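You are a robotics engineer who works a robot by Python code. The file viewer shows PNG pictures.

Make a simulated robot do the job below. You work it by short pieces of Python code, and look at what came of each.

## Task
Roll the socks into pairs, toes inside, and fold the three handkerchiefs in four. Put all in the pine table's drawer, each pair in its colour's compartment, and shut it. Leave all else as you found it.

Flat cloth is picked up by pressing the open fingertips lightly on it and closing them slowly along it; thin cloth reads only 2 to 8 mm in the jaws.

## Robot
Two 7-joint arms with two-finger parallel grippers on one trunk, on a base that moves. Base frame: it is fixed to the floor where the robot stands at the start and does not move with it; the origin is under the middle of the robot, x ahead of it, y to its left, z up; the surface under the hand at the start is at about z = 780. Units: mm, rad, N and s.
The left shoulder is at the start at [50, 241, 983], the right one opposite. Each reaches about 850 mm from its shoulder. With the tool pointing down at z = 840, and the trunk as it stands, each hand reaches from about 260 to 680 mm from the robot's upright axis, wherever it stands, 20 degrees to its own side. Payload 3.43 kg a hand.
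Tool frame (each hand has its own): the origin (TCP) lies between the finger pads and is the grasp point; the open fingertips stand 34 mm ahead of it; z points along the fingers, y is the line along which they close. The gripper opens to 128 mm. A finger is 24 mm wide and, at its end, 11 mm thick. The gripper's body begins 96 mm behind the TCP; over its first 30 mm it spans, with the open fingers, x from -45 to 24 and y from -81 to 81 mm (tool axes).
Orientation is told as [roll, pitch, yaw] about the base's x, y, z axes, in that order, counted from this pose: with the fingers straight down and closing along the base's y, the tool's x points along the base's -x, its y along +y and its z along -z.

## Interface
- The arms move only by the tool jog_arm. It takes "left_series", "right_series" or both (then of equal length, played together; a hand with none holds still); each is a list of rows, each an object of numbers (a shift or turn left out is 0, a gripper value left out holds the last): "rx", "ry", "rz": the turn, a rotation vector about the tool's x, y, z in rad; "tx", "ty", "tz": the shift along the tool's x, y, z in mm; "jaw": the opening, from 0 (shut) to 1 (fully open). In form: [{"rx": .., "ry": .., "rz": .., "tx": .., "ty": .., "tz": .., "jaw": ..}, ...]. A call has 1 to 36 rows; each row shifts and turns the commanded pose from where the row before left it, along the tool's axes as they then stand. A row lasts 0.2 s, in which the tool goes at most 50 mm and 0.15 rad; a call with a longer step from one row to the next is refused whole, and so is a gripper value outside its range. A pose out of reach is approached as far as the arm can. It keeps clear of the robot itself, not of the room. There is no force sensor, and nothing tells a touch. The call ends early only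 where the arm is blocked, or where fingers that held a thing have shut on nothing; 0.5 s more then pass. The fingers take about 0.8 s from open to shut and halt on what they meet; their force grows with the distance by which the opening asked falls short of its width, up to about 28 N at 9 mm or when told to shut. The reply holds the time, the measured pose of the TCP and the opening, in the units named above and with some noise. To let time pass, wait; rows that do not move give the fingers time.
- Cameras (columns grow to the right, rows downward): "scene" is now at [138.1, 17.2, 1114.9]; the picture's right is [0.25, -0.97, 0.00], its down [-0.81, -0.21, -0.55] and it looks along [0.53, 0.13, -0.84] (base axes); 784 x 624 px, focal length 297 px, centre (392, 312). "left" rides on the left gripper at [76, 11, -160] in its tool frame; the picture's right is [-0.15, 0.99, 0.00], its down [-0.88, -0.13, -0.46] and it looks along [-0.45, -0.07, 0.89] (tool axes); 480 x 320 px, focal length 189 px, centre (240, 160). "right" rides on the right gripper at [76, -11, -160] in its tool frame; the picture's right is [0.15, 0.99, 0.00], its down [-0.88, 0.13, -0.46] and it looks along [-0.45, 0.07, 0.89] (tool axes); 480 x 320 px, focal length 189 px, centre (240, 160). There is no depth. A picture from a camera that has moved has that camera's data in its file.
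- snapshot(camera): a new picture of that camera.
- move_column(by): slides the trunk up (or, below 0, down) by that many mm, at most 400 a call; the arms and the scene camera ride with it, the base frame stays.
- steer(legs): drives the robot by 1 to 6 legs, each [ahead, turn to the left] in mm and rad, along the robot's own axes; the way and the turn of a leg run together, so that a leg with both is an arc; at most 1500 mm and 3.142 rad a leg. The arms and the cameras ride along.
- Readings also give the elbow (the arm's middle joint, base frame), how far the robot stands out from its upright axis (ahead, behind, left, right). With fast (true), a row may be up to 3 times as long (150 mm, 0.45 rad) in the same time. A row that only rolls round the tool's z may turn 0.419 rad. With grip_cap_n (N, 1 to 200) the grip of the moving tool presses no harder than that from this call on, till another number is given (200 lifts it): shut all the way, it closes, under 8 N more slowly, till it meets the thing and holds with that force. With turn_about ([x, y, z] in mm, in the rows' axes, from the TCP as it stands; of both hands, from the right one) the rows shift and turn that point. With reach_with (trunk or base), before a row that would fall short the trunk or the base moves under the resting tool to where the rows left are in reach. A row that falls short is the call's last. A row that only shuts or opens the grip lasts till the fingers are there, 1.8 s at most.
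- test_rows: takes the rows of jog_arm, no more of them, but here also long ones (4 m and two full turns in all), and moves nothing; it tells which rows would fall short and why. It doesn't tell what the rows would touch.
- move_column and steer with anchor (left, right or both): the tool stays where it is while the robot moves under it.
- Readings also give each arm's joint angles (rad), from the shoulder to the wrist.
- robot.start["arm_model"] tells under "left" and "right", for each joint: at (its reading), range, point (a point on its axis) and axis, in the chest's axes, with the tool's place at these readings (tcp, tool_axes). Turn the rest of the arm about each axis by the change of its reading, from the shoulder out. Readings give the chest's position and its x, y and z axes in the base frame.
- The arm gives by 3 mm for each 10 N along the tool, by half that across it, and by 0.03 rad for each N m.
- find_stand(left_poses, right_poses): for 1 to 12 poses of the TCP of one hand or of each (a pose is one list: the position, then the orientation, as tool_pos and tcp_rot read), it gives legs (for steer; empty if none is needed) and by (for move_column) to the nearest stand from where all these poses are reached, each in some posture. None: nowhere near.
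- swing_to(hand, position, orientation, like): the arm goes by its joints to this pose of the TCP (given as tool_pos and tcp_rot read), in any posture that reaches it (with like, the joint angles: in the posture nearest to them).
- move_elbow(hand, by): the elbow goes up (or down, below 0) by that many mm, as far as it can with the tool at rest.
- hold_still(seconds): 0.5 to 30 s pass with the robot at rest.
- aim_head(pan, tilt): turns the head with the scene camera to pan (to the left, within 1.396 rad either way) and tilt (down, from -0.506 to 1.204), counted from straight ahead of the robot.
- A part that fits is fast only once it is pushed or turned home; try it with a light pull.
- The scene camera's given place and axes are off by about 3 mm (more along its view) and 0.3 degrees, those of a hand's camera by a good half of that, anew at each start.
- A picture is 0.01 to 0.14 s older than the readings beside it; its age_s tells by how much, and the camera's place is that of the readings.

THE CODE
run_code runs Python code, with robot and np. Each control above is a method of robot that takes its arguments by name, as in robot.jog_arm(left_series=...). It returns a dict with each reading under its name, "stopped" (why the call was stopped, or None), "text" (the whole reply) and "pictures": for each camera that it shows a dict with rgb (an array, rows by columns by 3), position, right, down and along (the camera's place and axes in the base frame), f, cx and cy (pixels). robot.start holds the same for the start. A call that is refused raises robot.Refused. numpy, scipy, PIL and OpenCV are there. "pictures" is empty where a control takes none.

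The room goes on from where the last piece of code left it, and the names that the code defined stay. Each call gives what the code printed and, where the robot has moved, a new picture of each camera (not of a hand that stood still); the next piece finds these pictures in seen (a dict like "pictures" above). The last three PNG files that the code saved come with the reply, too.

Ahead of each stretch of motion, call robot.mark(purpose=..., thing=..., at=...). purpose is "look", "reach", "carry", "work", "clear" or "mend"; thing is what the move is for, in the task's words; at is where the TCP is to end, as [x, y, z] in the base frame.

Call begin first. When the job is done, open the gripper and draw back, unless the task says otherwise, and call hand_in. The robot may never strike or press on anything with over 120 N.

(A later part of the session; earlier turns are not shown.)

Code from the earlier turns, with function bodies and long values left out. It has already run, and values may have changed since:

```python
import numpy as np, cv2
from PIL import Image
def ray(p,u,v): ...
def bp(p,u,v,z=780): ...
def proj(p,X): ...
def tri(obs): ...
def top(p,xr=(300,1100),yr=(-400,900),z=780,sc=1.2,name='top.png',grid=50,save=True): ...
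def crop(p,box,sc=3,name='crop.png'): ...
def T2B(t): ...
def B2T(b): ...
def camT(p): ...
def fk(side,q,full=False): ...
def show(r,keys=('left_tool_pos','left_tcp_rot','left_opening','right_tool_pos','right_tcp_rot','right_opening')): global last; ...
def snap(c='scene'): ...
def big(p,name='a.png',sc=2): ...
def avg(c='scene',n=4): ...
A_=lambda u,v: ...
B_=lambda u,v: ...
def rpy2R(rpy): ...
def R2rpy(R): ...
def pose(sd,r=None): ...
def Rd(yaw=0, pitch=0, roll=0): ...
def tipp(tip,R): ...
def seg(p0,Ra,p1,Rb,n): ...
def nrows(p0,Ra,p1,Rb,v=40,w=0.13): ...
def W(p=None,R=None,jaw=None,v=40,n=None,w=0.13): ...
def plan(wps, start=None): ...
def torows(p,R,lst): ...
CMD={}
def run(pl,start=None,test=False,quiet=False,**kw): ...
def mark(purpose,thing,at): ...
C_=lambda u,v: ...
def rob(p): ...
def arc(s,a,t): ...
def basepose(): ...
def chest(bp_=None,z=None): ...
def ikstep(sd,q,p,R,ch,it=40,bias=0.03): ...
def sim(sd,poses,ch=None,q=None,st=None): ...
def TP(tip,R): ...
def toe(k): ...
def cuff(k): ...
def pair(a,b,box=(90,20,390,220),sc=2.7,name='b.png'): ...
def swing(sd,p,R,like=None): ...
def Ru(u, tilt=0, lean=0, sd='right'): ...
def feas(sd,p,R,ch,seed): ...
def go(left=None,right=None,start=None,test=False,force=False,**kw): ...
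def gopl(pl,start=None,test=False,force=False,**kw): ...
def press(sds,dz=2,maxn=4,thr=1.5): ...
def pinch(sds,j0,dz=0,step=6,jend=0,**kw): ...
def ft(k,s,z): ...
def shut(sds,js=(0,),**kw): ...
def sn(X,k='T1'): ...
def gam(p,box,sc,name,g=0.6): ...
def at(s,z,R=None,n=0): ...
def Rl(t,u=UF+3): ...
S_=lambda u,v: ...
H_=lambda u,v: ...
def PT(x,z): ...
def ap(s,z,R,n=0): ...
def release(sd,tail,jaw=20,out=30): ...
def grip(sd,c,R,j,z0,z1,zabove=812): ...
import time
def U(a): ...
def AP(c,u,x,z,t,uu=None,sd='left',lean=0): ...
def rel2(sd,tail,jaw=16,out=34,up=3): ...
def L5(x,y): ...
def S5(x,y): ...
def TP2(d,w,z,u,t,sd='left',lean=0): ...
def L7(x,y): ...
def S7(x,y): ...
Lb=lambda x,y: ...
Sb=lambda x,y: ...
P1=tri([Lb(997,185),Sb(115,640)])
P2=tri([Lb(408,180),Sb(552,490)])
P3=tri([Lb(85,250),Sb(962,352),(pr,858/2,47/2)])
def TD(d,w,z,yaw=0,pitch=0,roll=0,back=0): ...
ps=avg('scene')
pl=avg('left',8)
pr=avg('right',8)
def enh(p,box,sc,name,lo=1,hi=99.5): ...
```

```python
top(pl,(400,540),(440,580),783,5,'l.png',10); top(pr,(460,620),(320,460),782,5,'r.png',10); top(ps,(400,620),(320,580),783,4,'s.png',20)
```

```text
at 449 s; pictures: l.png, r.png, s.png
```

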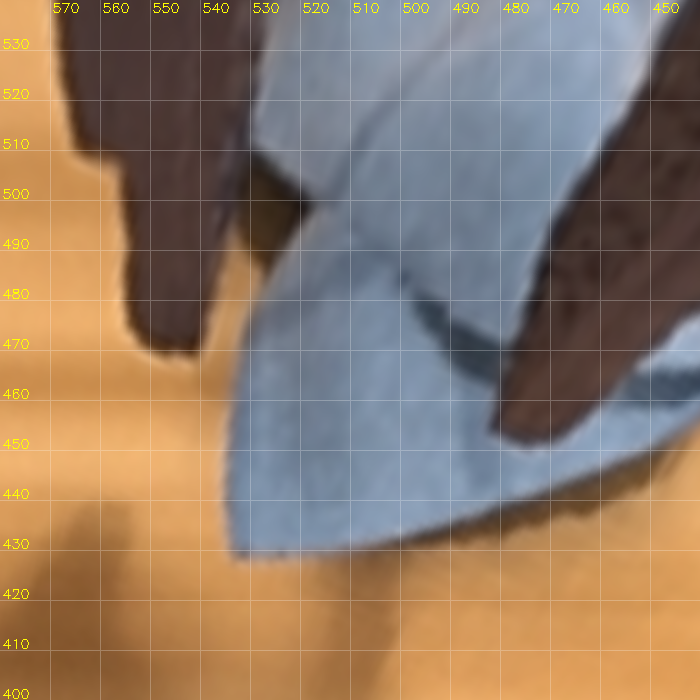

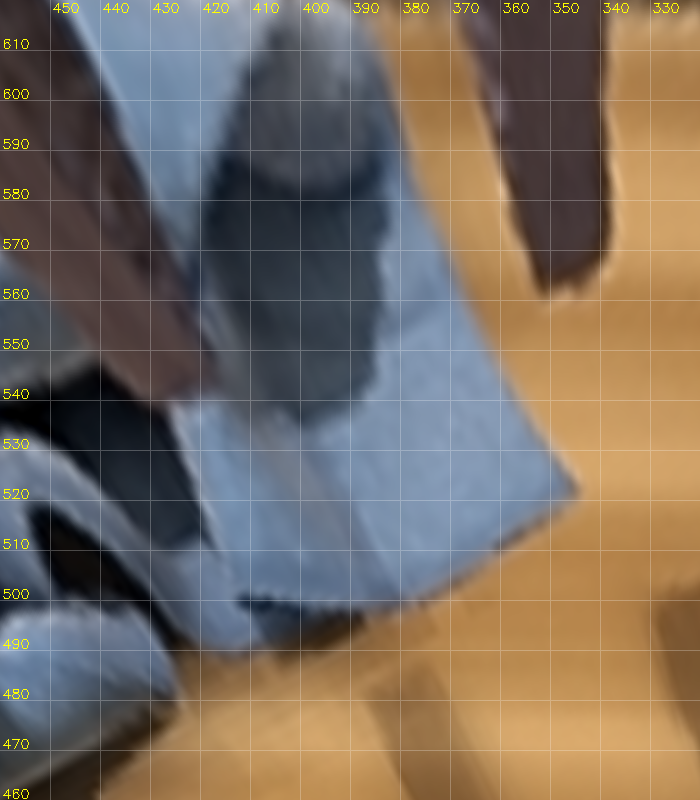

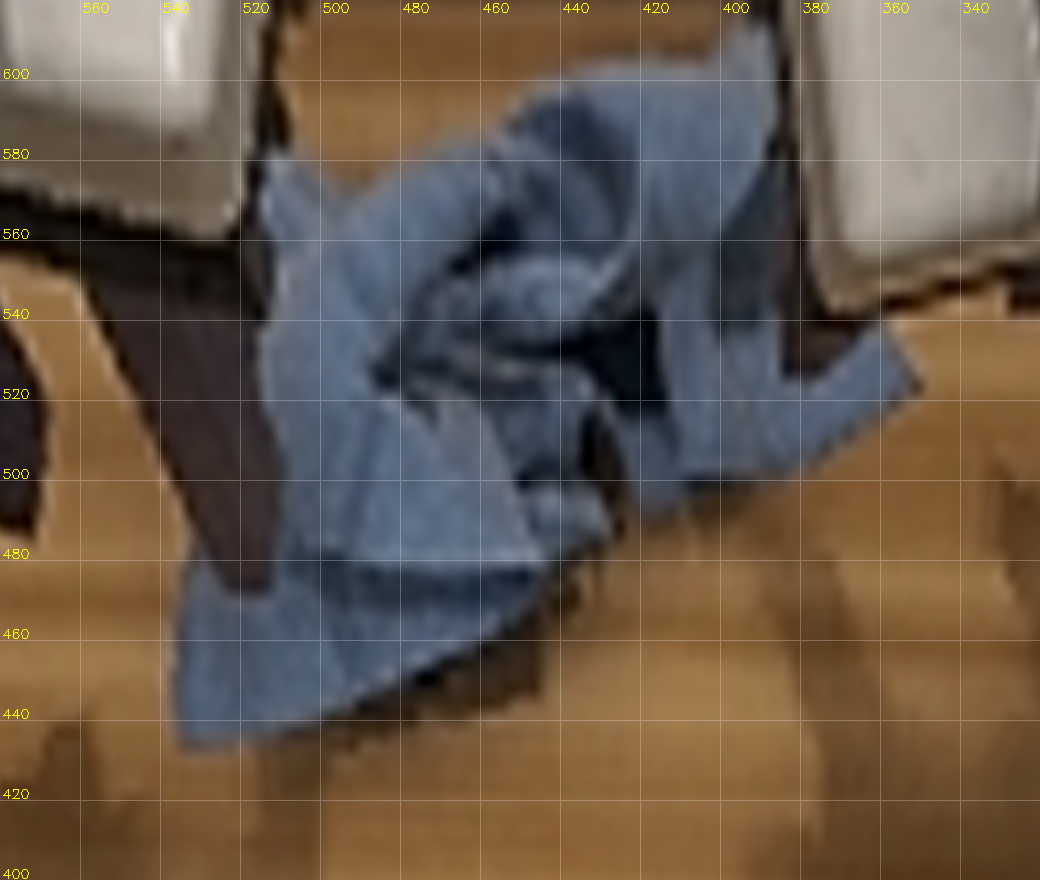

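```python
mark('reach','blue handkerchief',(440,516,815))
r=go(left=[W(*TD(454,514.4,784,-6,24,back=18),jaw=30,v=25),W(*TD(454,514.4,784,-6,24),v=9)],
     right=[W(*TD(534,373.3,787.5,10,43,back=18),jaw=30,v=25),W(*TD(534,373.3,787.5,10,43),v=9)],start=dict(CMD))
pl=avg('left'); pr=avg('right')
gam(pl,(170,80,310,190),7,'l.png',0.8); gam(pr,(170,80,310,190),7,'r.png',0.8)
```

```text
5 rows: every row is in reach
left err [-0.7  0.4  2.1] 0.004
right err [0.3 0.4 2.8] 0.008
t 450.0 stopped: None
  left T [439.6 516.2 817.2] rot [0.003, -0.417, -0.365] open 30.1 q [ 1.43  0.16 -1.91  0.88  1.38 -0.89  0.78] elb [ 123.  699. 1138.]
  right T [511.5 369.7 815.2] rot [-0.005, -0.757, -0.082] open 30.4 q [ 1.3   0.01 -1.89  0.61 -2.06  0.55 -2.28] elb [ 113.  201. 1101.]
  base T [-237.3  428.6] hd -0.002 chest [-234.   428.6 1188.6]
at 450 s; pictures: scene, right, left, l.png, r.png
```

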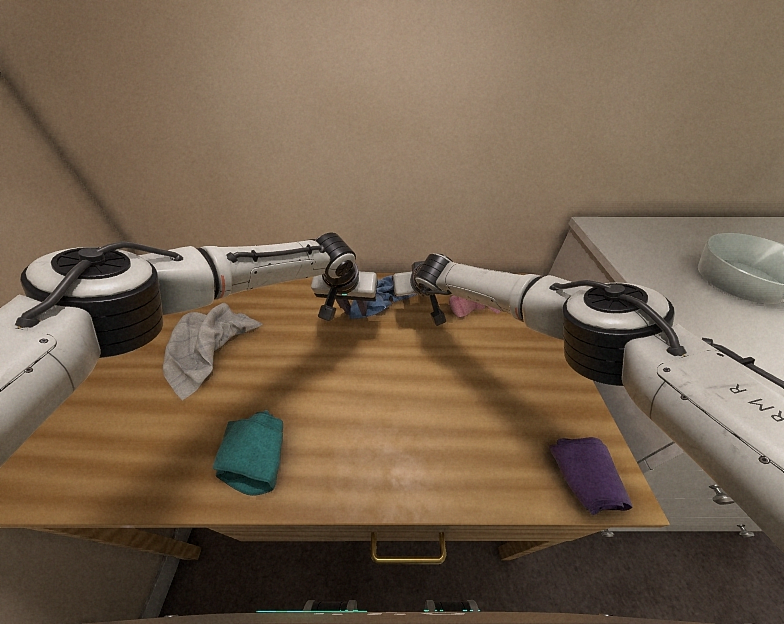

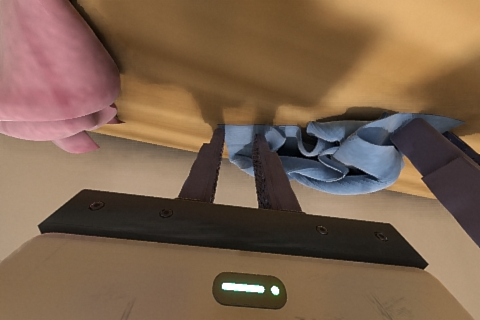

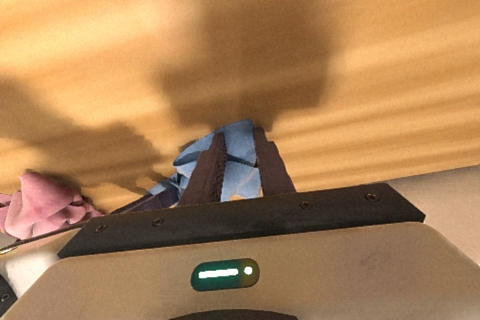

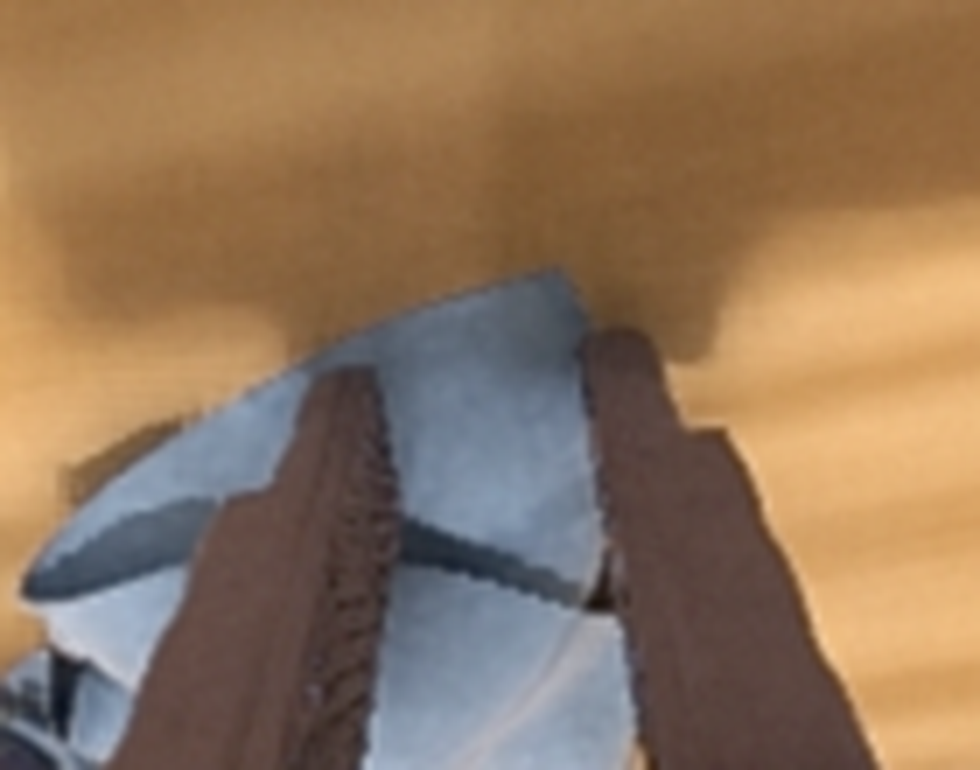

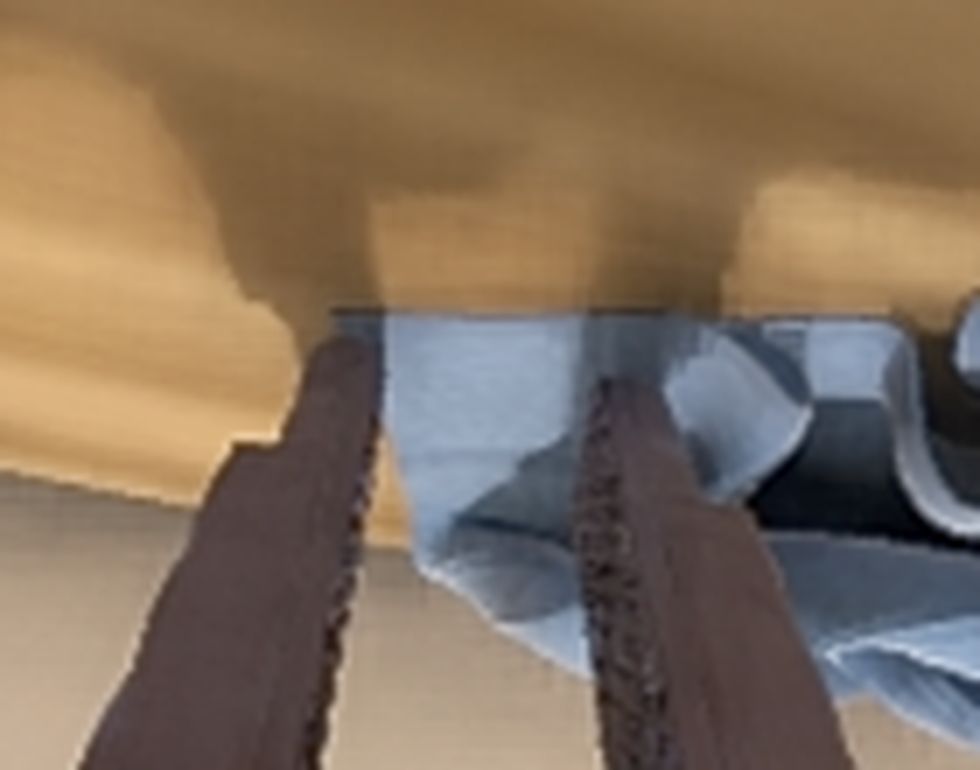

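```python
def closing(sd,j0,dz=0,step=(-1.2,0,0)):
    pp,RR=CMD[sd]; st=np.array(step,float); dn=np.array([0,0,-dz])
    return [W(pp+dn+st*0,RR,jaw=j0,n=1) if dz else W(pp+st*0.0+[0,0,0.0],RR,jaw=j0,n=1)]+[W(pp+dn+st*(i+1),RR,jaw=j,n=1) for i,j in enumerate([j0*0.66,j0*0.33,0,0,0])]
r=go(left=closing('left',30,2.2),right=closing('right',30,0),start=dict(CMD))
pl=avg('left'); pr=avg('right')
gam(pl,(170,80,310,190),7,'l.png',0.8); gam(pr,(170,80,310,190),7,'r.png',0.8)
```

```text
6 rows: every row is in reach
left err [ 0.5 -0.2  4.3] 0.011
right err [1.5 0.1 2.7] 0.009
t 451.4 stopped: None
  left T [434.7 515.7 817.2] rot [0.004, -0.428, -0.367] open 2.6 q [ 1.44  0.18 -1.92  0.94  1.35 -0.88  0.83] elb [ 123.  705. 1140.]
  right T [506.7 369.4 815.1] rot [-0.005, -0.759, -0.079] open 1.7 q [ 1.32  0.04 -1.9   0.67 -2.11  0.55 -2.22] elb [ 115.  192. 1104.]
  base T [-237.3  428.6] hd -0.002 chest [-233.9  428.7 1188.4]
at 451 s; pictures: scene, right, left, l.png, r.png
```

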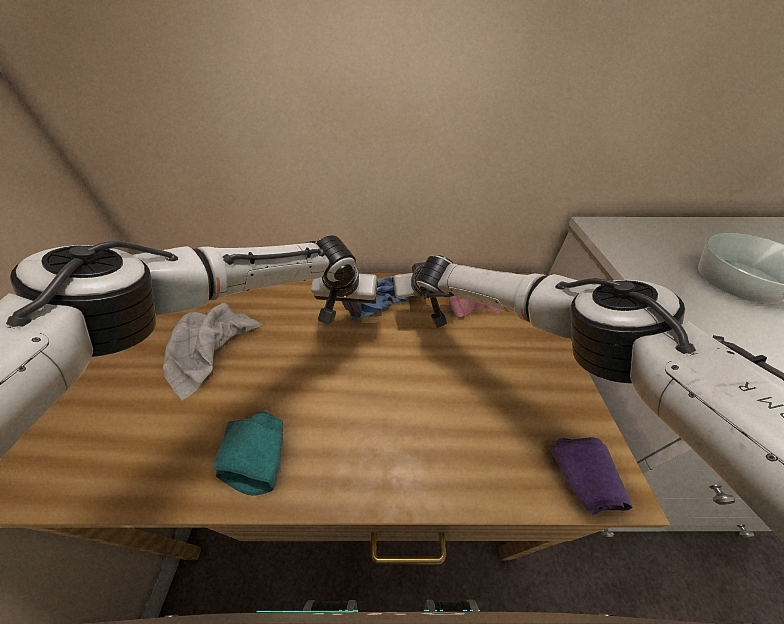

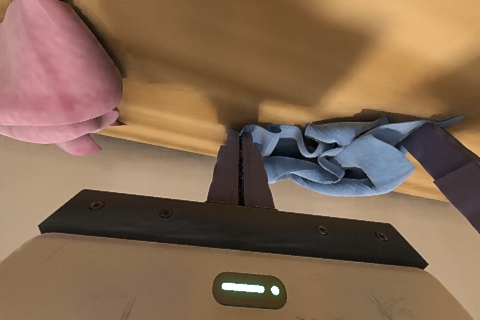

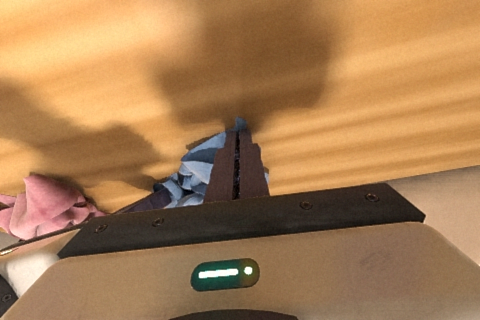

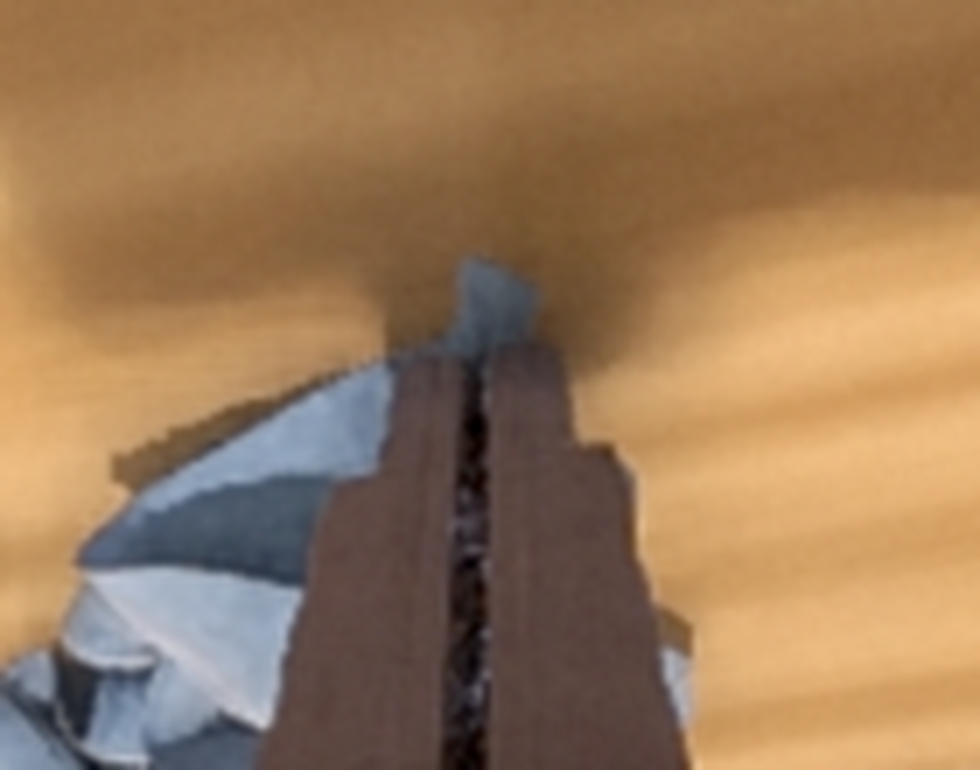

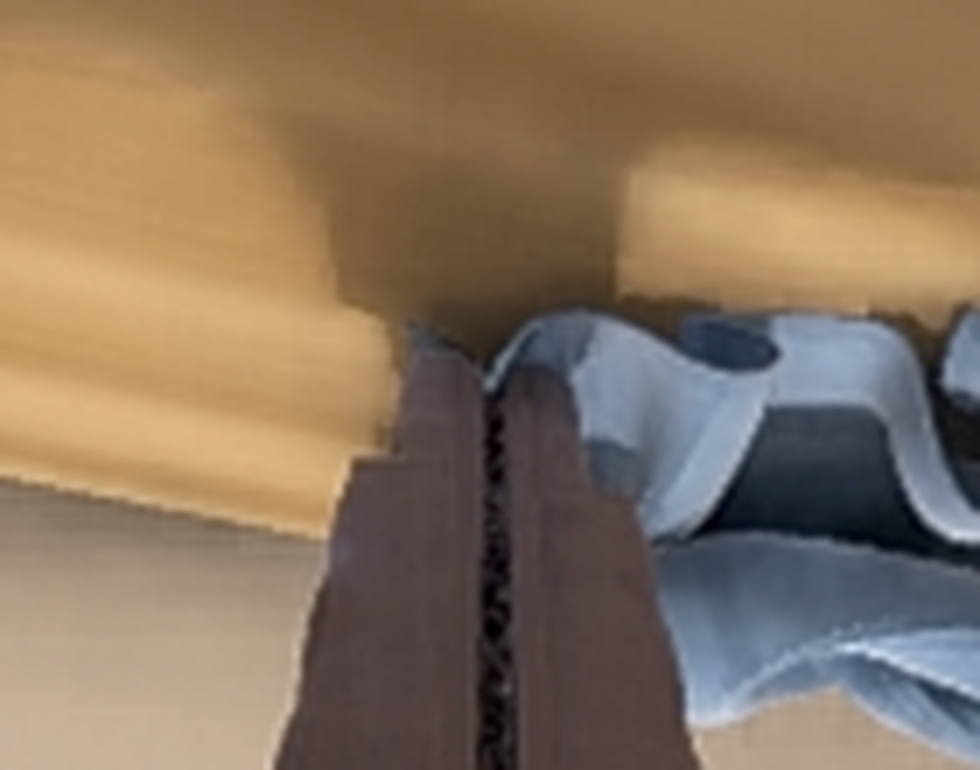

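```python
mark('work','blue handkerchief',(300,430,1100))
r=go(left=[W(*TD(440,518,830,-6,28),v=20),W(*TD(390,525,960,-6,38),v=35),W(*TD(320,532,1080,-6,45),v=35)],
     right=[W(*TD(505,365,835,10,43),v=20),W(*TD(415,340,960,8,44),v=35),W(*TD(320,328,1080,6,45),v=35)],start=dict(CMD))
ps=avg('scene'); pl=avg('left'); pr=avg('right')
crop(ps,(250,130,550,400),3.5,'s.png')
```

```text
13 rows: every row is in reach
left err [-0.1 -1.1  1.3] 0.004
right err [ 0.6  0.8 -0.7] 0.005
t 454.6 stopped: None
  left T [ 296.   533.4 1105.3] rot [0.005, -0.784, -0.365] open 2.0 q [ 2.08  0.64 -1.84  2.08  1.16 -1.24  1.45] elb [  49.  837. 1311.]
  right T [ 296.7  326.3 1103.3] rot [-0.007, -0.784, -0.145] open 1.7 q [ 1.99  0.63 -1.75  2.06 -2.02  1.3  -1.72] elb [  55.   19. 1291.]
  base T [-237.3  428.6] hd -0.002 chest [-232.6  428.6 1188.4]
at 456 s; pictures: scene, right, left, s.png
```

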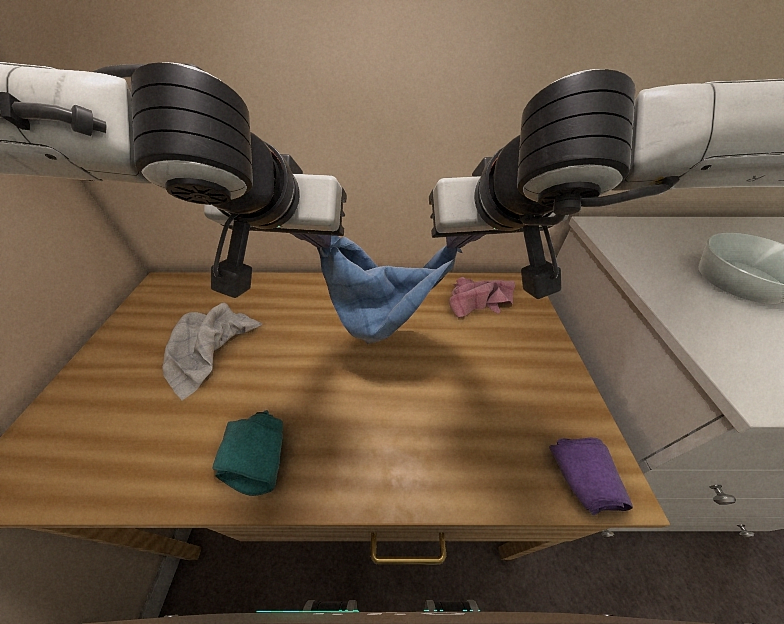

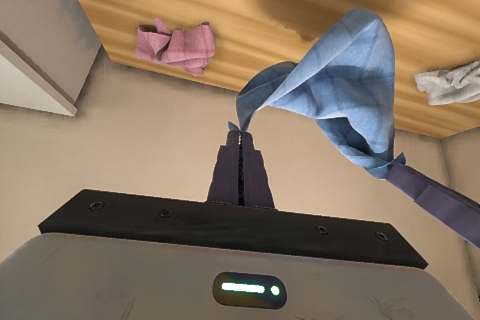

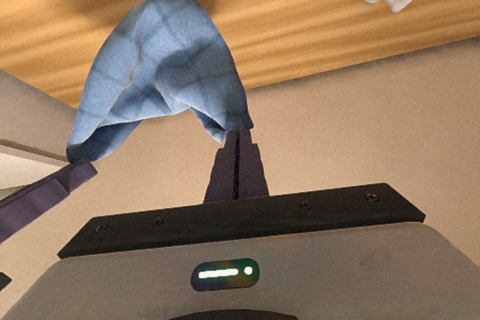

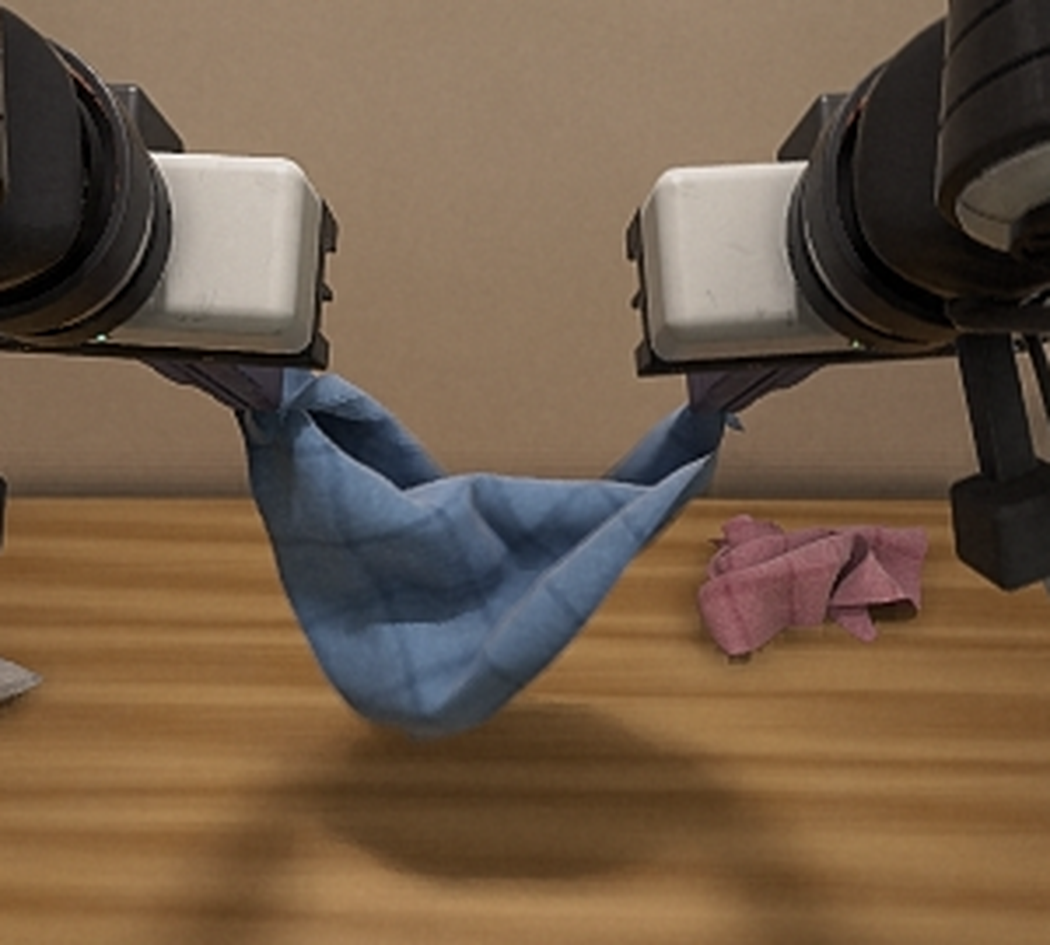

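```python
ps=avg('scene',8); pl=avg('left',8); pr=avg('right',8)
enh(ps,(305,220,480,355),6,'s.png'); enh(pl,(55,0,275,185),5,'l.png'); enh(pr,(215,0,425,195),5,'r.png')
```

```text
at 457 s; pictures: s.png, l.png, r.png
```

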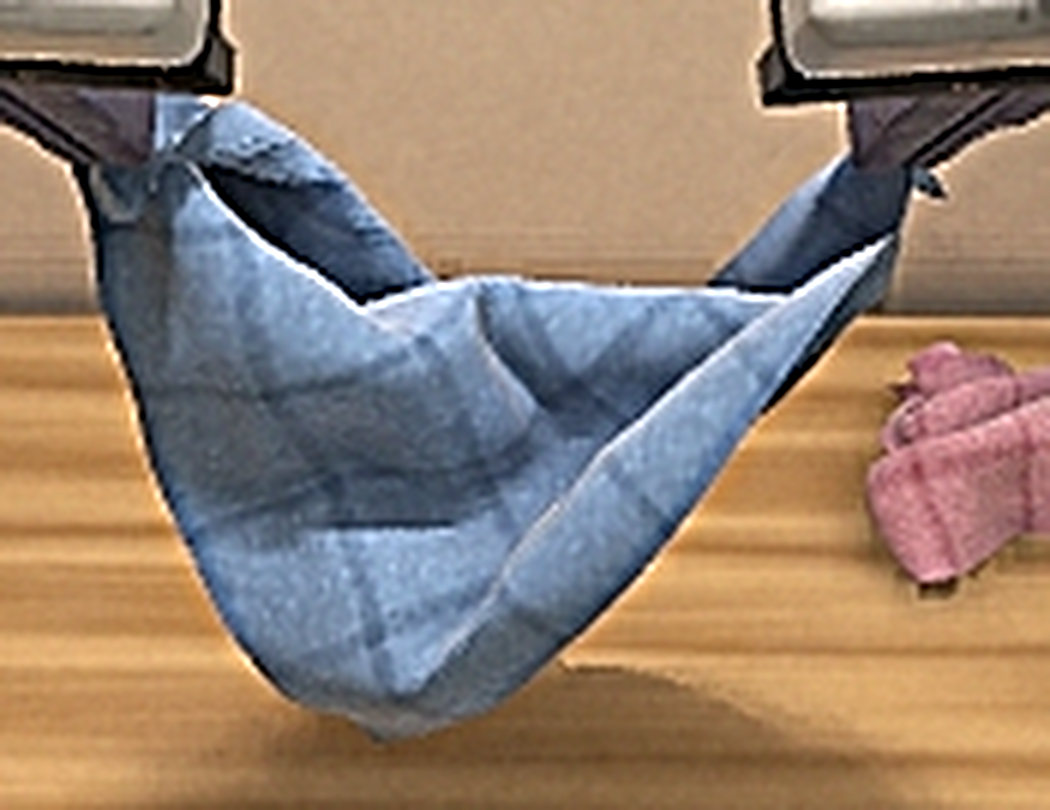

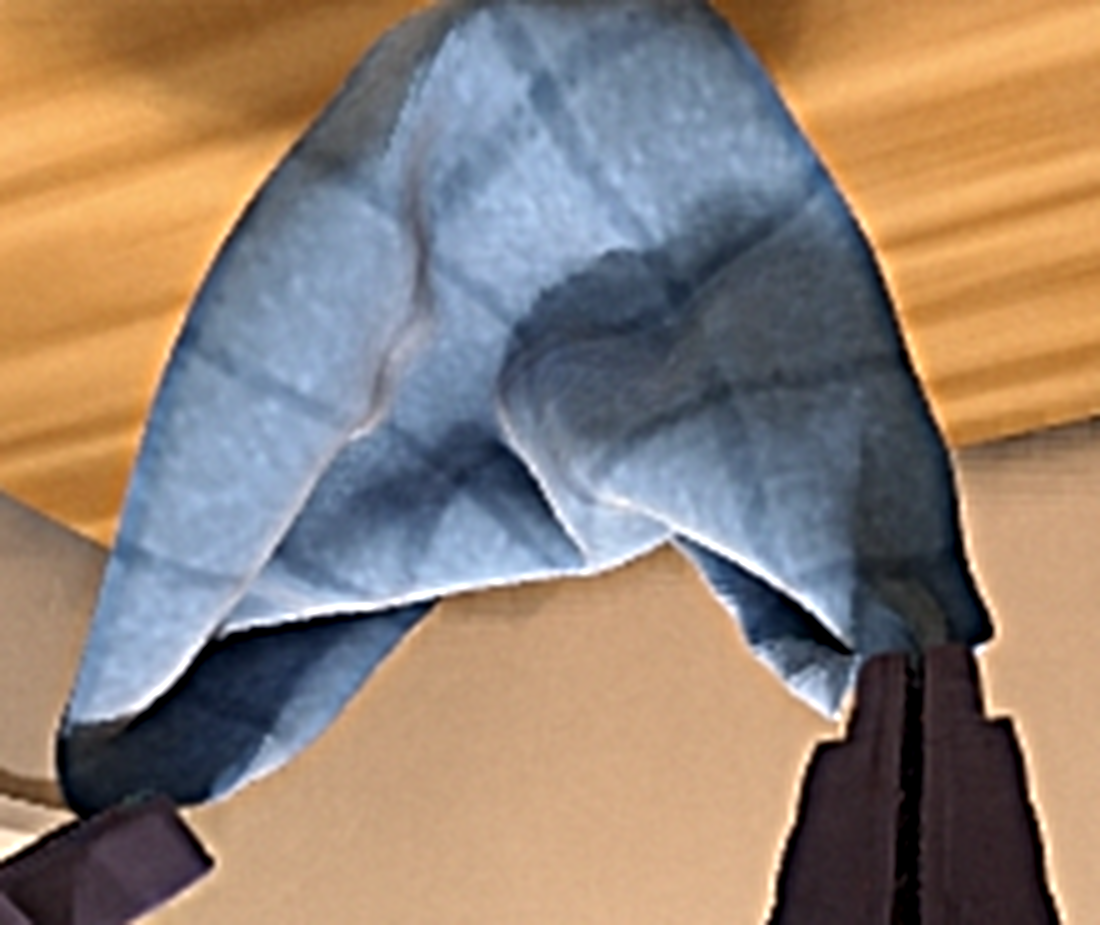

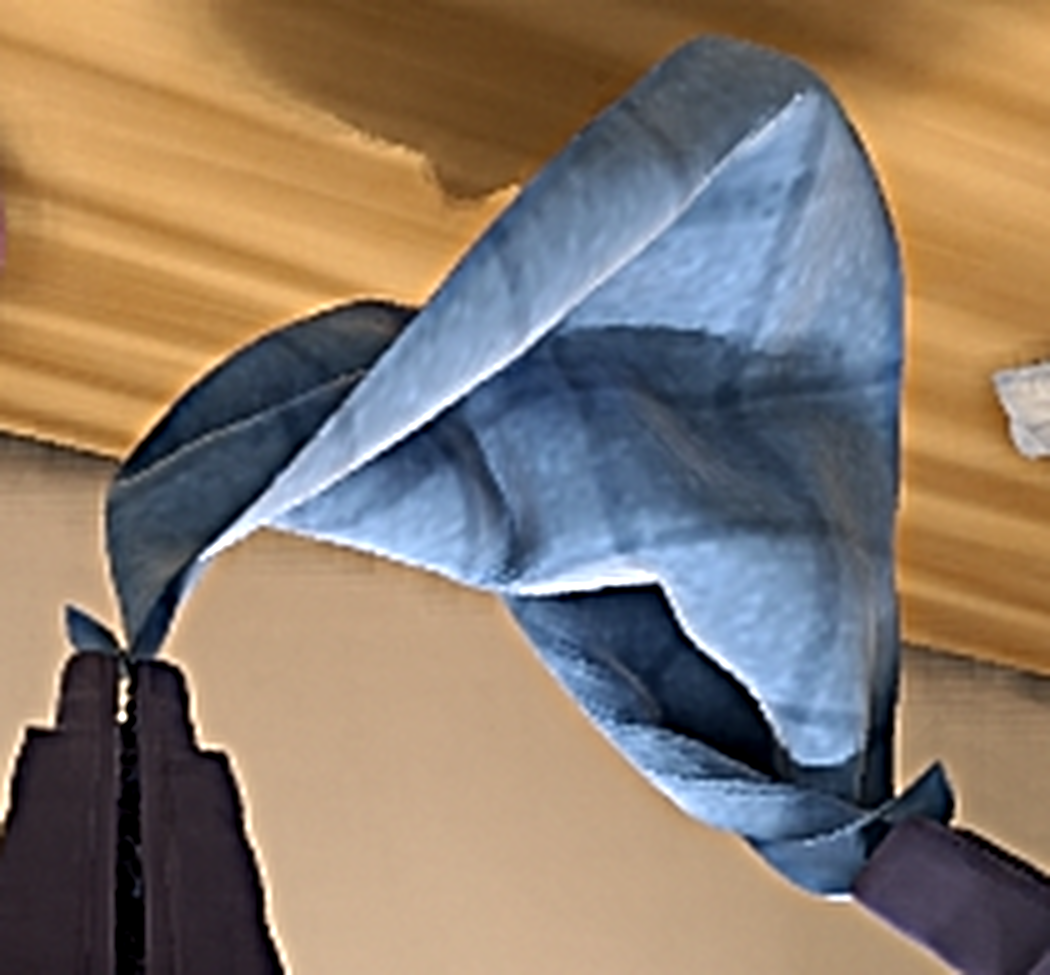

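```python
mark('work','blue handkerchief',(296,500,1185))
r=go(left=[W(*TD(320,500,1160,-6,50),v=25),W(*TD(320,500,1162,-6,50),n=2),W(*TD(320,500,1163.5,-6,50),n=1),W(*TD(320,500,1165,-6,50),n=5)],
     right=[W(*TD(320,335,930,8,50),v=30),W(*TD(320,333,925,8,50),jaw=40,n=2),W(*TD(314,328,927,8,50),jaw=40,n=1),W(*TD(260,270,940,25,60),jaw=50,n=5)],start=dict(CMD))
time.sleep(1.0)
ps=avg('scene'); pl=avg('left'); pr=avg('right')
enh(ps,(280,150,480,400),4,'s.png'); big(pl,'l.png',2); big(pr,'r.png',2)
```

```text
14 rows: every row is in reach
left err [-0.1 -1.1  0.4] 0.006
right err [ 0.1  0.9 -0.1] 0.007
t 461.2 stopped: None
  left T [ 294.   501.6 1187.3] rot [0.009, -0.871, -0.368] open 2.0 q [ 2.2   0.54 -1.74  2.    1.26 -1.32  1.43] elb [  44.  812. 1347.]
  right T [233.4 258.4 956.9] rot [-0.01, -1.042, 0.19] open 49.6 q [ 0.52  1.13 -0.91  2.4  -2.85  0.87 -2.2 ] elb [-103.  -88. 1068.]
  base T [-237.3  428.6] hd -0.002 chest [-232.8  428.8 1188.4]
at 463 s; pictures: scene, right, left, s.png, l.png, r.png
```

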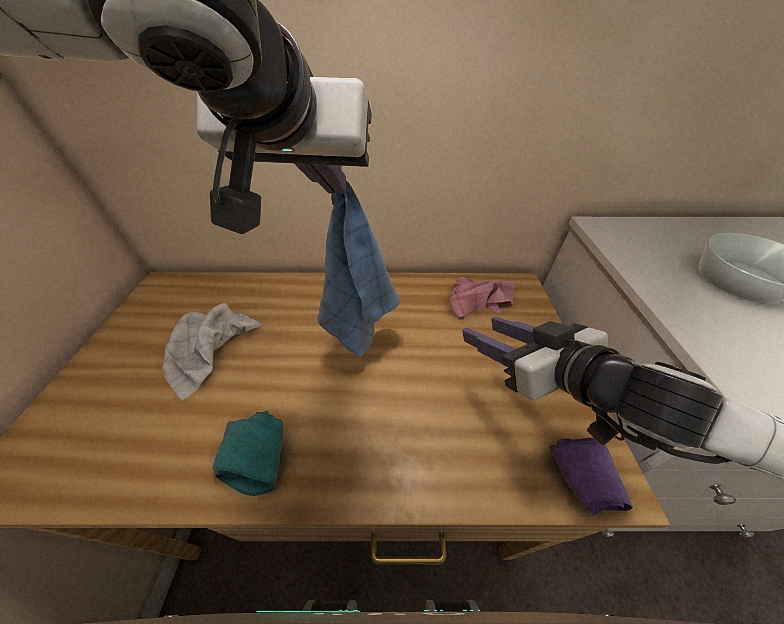

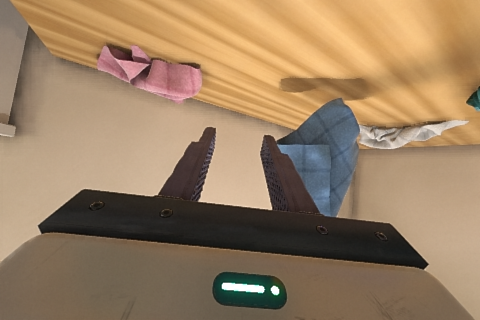

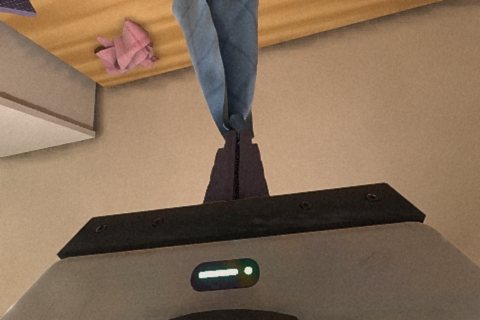

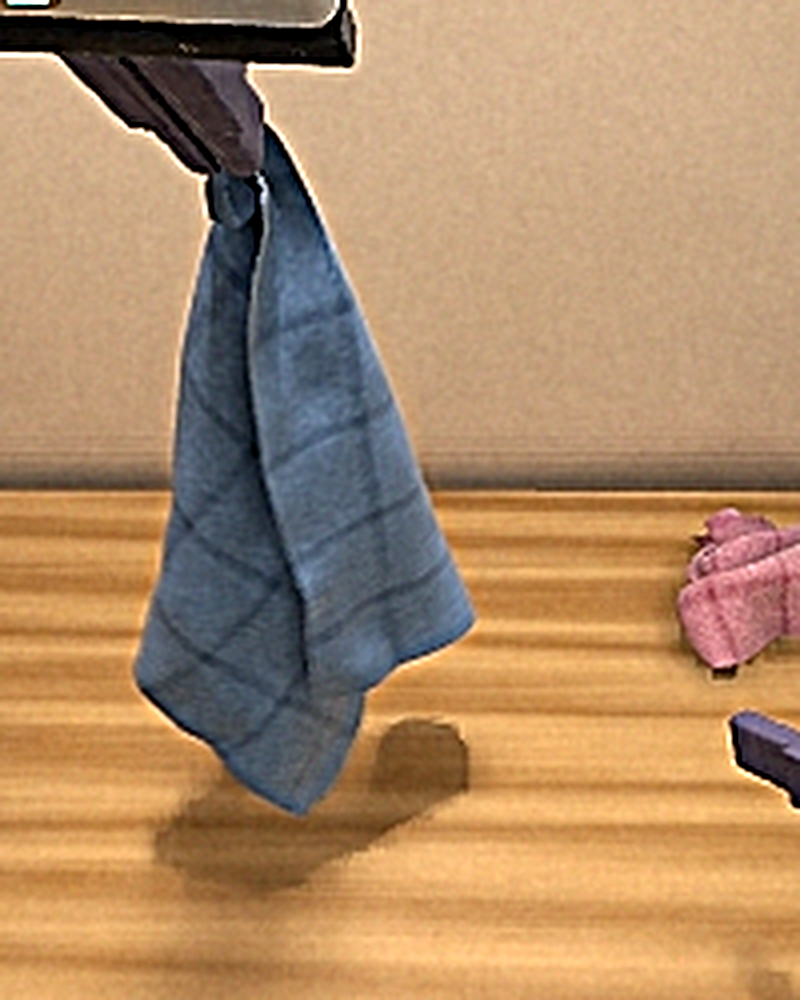

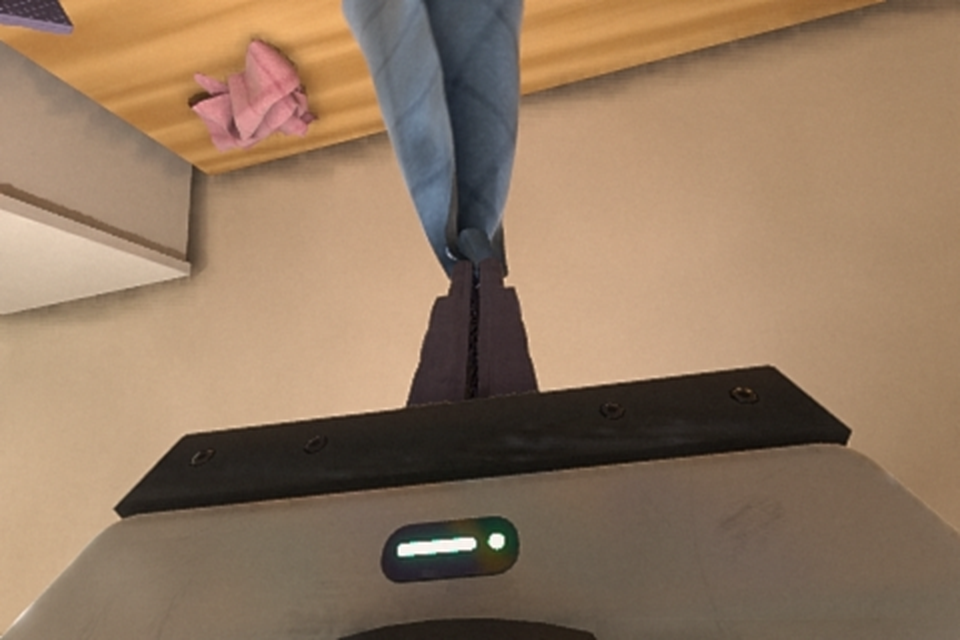

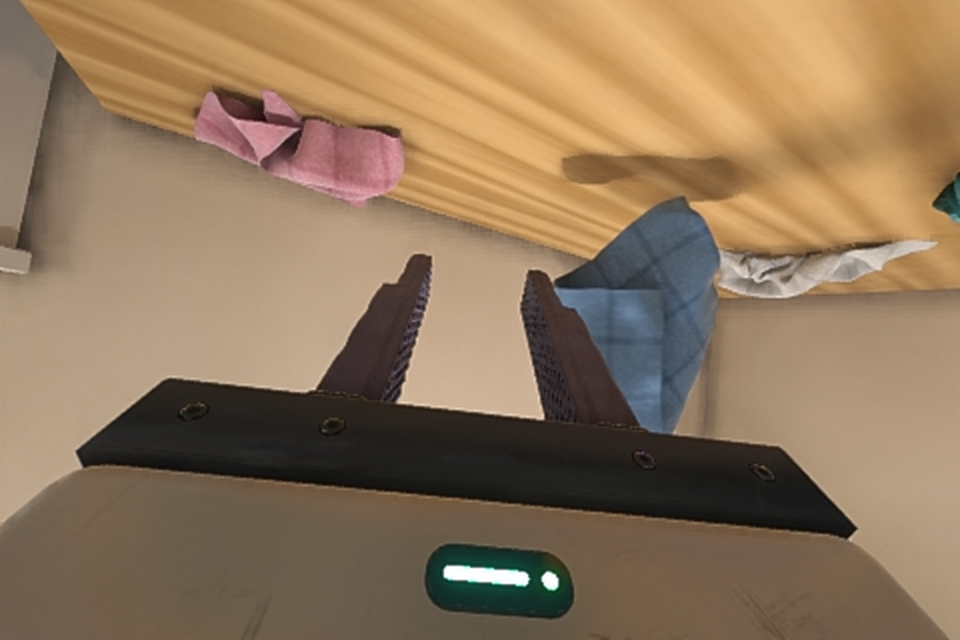

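```python
ps=avg('scene',6); pr=avg('right',6)
S4=lambda x,y:(ps,280+x/4,150+y/4); R2=lambda x,y:(pr,x/2,y/2)
for n,a,b in [('B',S4(312,692),R2(661,290)),('F',S4(475,622),R2(555,285)),('C',S4(302,812),R2(685,197)),('L',S4(135,675),R2(718,255))]:
    print(n,tri([a,b]))
enh(ps,(310,260,410,365),9,'s.png'); enh(pr,(265,90,375,225),7,'r.png')
```

```text
B (array([309.96791225, 493.39851682, 900.38644528]), [array([-0.1,  0.2]), array([-0.2,  0.1])])
F (array([359.26388453, 409.69537071, 905.41316512]), [array([ 1.1, -1.7]), array([ 1.9, -1.2])])
C (array([304.82150106, 506.42341082, 806.81015126]), [array([-0.2,  0.6]), array([-0.7,  0.5])])
L (array([339.27887882, 600.3822279 , 851.49395011]), [array([-2.5,  9.7]), array([-8.9,  6. ])])
at 466 s; pictures: s.png, r.png
```

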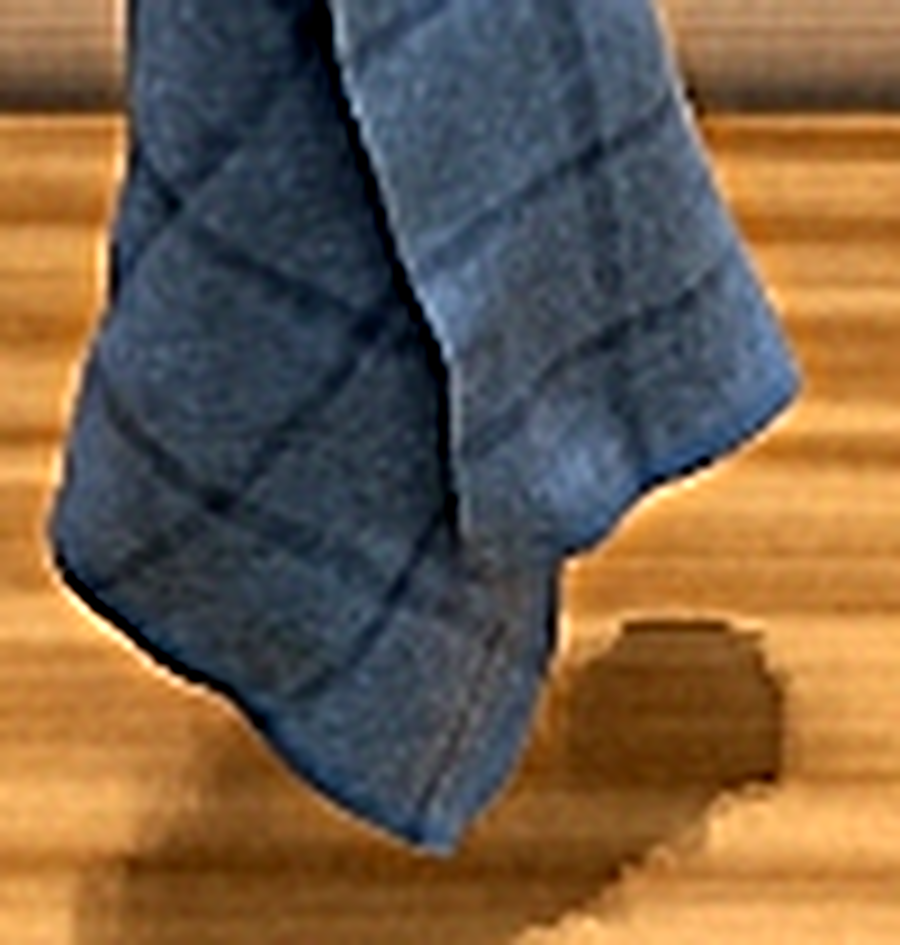

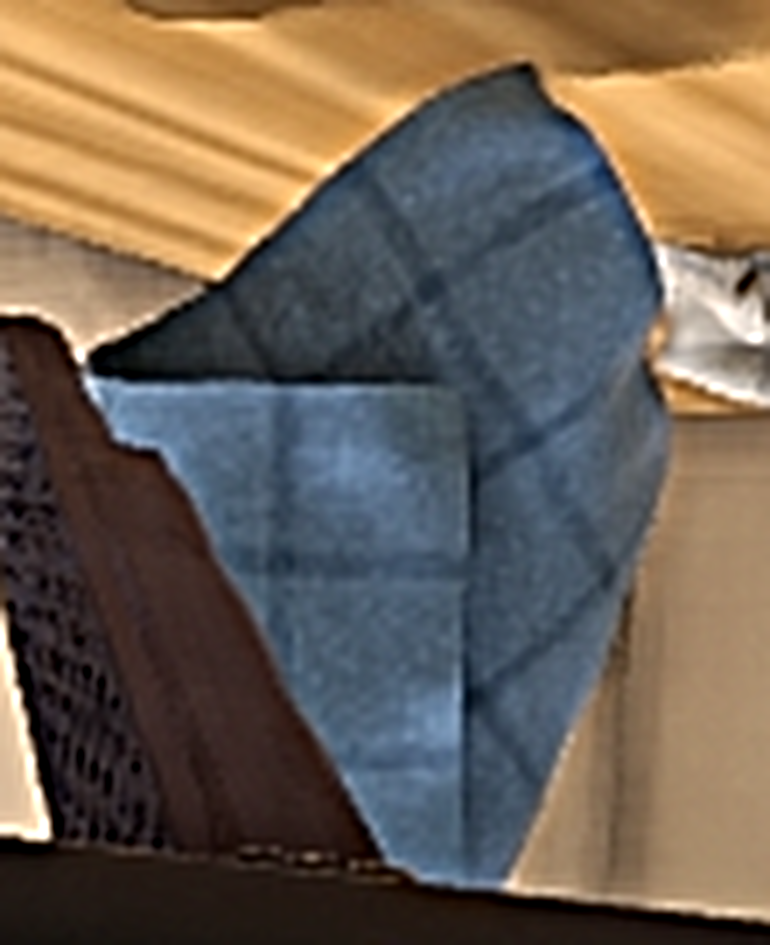

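```python
S9=lambda x,y:(ps,310+x/9,260+y/9); R7=lambda x,y:(pr,265+x/7,90+y/7)
sp=[(385,590),(215,500),(175,205),(100,375),(370,330),(610,335),(590,155),(640,490),(465,460),(425,275),(465,545)]
rp=[(430,290),(530,445),(610,575),(475,700),(280,565),(283,385),(465,568),(462,765),(465,388),(300,745)]
for a in sp:
    best=[]
    for b in rp:
        X,res=tri([S9(*a),R7(*b)]); e=np.abs(res).max()
        if e<1.6 and 250<X[0]<450: best.append((b,X.round(),round(e,1)))
    print(a,best)
pl=avg('left',6); enh(pl,(160,0,280,145),6,'l.png')
```

```text
(385, 590) [((430, 290), array([333., 509., 867.]), np.float64(0.1)), ((530, 445), array([291., 500., 916.]), np.float64(0.4)), ((610, 575), array([263., 494., 948.]), np.float64(0.9))]
(215, 500) [((430, 290), array([372., 556., 854.]), np.float64(1.0)), ((530, 445), array([320., 541., 910.]), np.float64(0.7)), ((610, 575), array([286., 531., 947.]), np.float64(0.2)), ((465, 388), array([344., 546., 889.]), np.float64(0.7))]
(175, 205) [((475, 700), array([328., 540., 987.]), np.float64(0.7))]
(100, 375) []
(370, 330) [((475, 700), array([297., 497., 984.]), np.float64(0.3)), ((283, 385), array([394., 516., 892.]), np.float64(0.7))]
(610, 335) [((280, 565), array([327., 453., 955.]), np.float64(0.4))]
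(590, 155) [((300, 745), array([ 321.,  456., 1004.]), np.float64(1.4))]
(640, 490) [((475, 700), array([259., 443., 981.]), np.float64(1.4)), ((283, 385), array([328., 448., 907.]), np.float64(0.4))]
(465, 460) [((465, 568), array([294., 481., 951.]), np.float64(0.0))]
(425, 275) [((462, 765), array([ 292.,  485., 1001.]), np.float64(0.3))]
(465, 545) []
at 466 s; pictures: l.png
```

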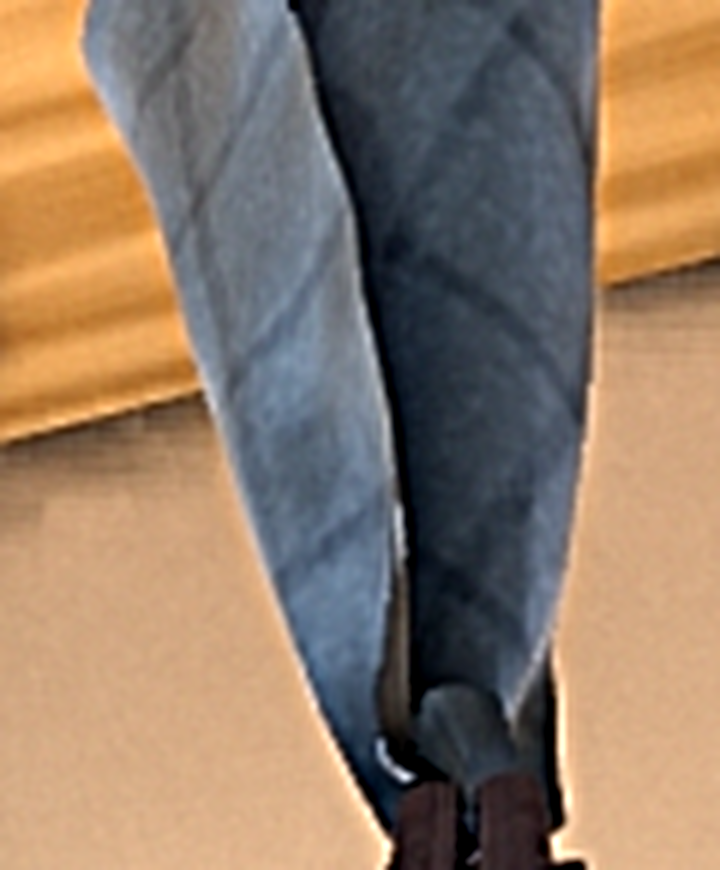

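```python
from scipy.spatial.transform import Rotation as Rot
def rollz(R,a): return R@Rot.from_euler('z',a,degrees=True).as_matrix()
Rg=Rd(190,-75); print(Rg.round(2))
Rm=rollz(Rd(15,68),90); print(Rm.round(2))
if Rm[1,0]<0: Rm=rollz(Rd(15,68),-90)
H=np.array([421,426.,918])
Ls=[W(*TD(375,478,1165,11,50),v=12),W(*TD(430,450,1165,29,50),v=12)]
Rs=[W(tipp(np.array([300,335,945.]),Rm),Rm,jaw=34,w=0.14),W(tipp(H,Rg)-Rg[:,2]*85,Rg,jaw=34,w=0.14)]
try: go(left=Ls,right=Rs,start=dict(CMD),test=True)
except Exception as e: print(e)
```

```text
[[ 0.25  0.17  0.95]
 [ 0.04 -0.98  0.17]
 [ 0.97  0.   -0.26]]
[[-0.26  0.36  0.9 ]
 [ 0.97  0.1   0.24]
 [-0.    0.93 -0.37]]
24 rows: right hand would fall short: row 7, 8, 9, 10, 11, 12, 20, 22, 23, 24 (row 7: joint 5 at its end (1 is at the shoulder); short by 7.0 mm and 0.14 rad; another posture of the arm reaches the last pose; with reach_with the robot looks for a place from which the rows are in reach)
at 466 s; pictures: scene
```

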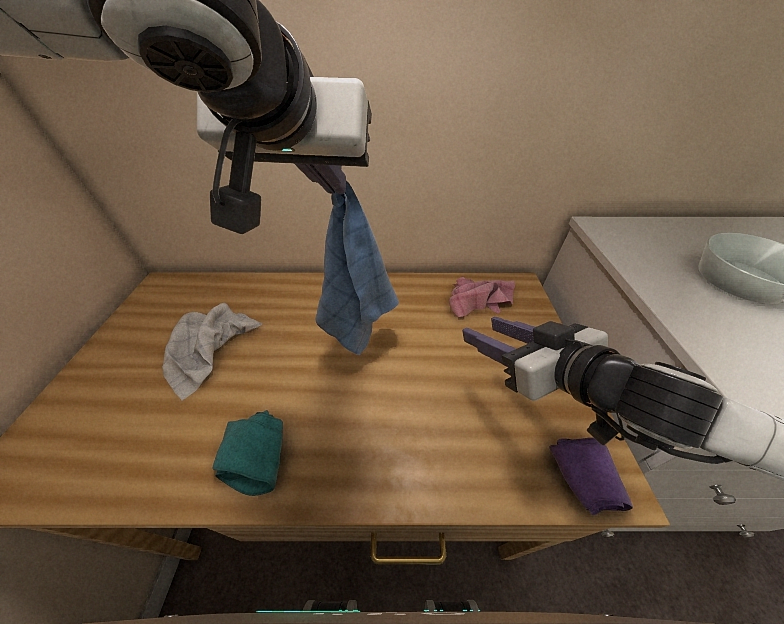

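```python
mark('work','blue handkerchief',(407,437,1187))
r=go(left=[W(*TD(430,450,1165,29,50),v=14)],start=dict(CMD))
Rg=Rd(10,72)
mark('reach','blue handkerchief',tuple(tipp(H,Rg)-Rg[:,2]*85))
r=swing('right',tipp(H,Rg)-Rg[:,2]*85,Rg,like=[1.0,0.8,-1.4,2.0,0.3,-1.0,0.9])
time.sleep(0.8)
ps=avg('scene',6); pr=avg('right',6)
enh(ps,(330,200,470,350),6,'s.png'); enh(pr,(150,30,330,210),5,'r.png')
```

```text
10 rows: every row is in reach
left err [-0.4 -1.7  0.5] 0.005
t 468.2 stopped: None
  left T [ 406.8  435.7 1187.4] rot [0.007, -0.873, 0.246] open 2.0 q [ 2.05 -0.16 -1.84  0.97  1.28 -1.58  1.56] elb [  89.  601. 1325.]
  right T [233.5 258.1 956.7] rot [-0.009, -1.042, 0.187] open 49.6 q [ 0.52  1.13 -0.91  2.4  -2.85  0.87 -2.2 ] elb [-103.  -88. 1068.]
  base T [-237.3  428.6] hd -0.002 chest [-233.1  428.6 1188.8]
t 472.7 stopped: None
  left T [ 406.9  435.8 1186.9] rot [0.004, -0.876, 0.244] open 2.0 q [ 2.05 -0.15 -1.84  0.98  1.28 -1.58  1.56] elb [  89.  602. 1325.]
  right T [309.7 405.6 954.5] rot [0.003, -1.255, -0.087] open 49.6 q [ 0.85  0.44 -1.38  2.   -0.28 -1.33  1.35] elb [  35.   72. 1001.]
  base T [-237.3  428.6] hd -0.002 chest [-232.9  428.6 1188.2]
at 473 s; pictures: scene, right, left, s.png, r.png
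```

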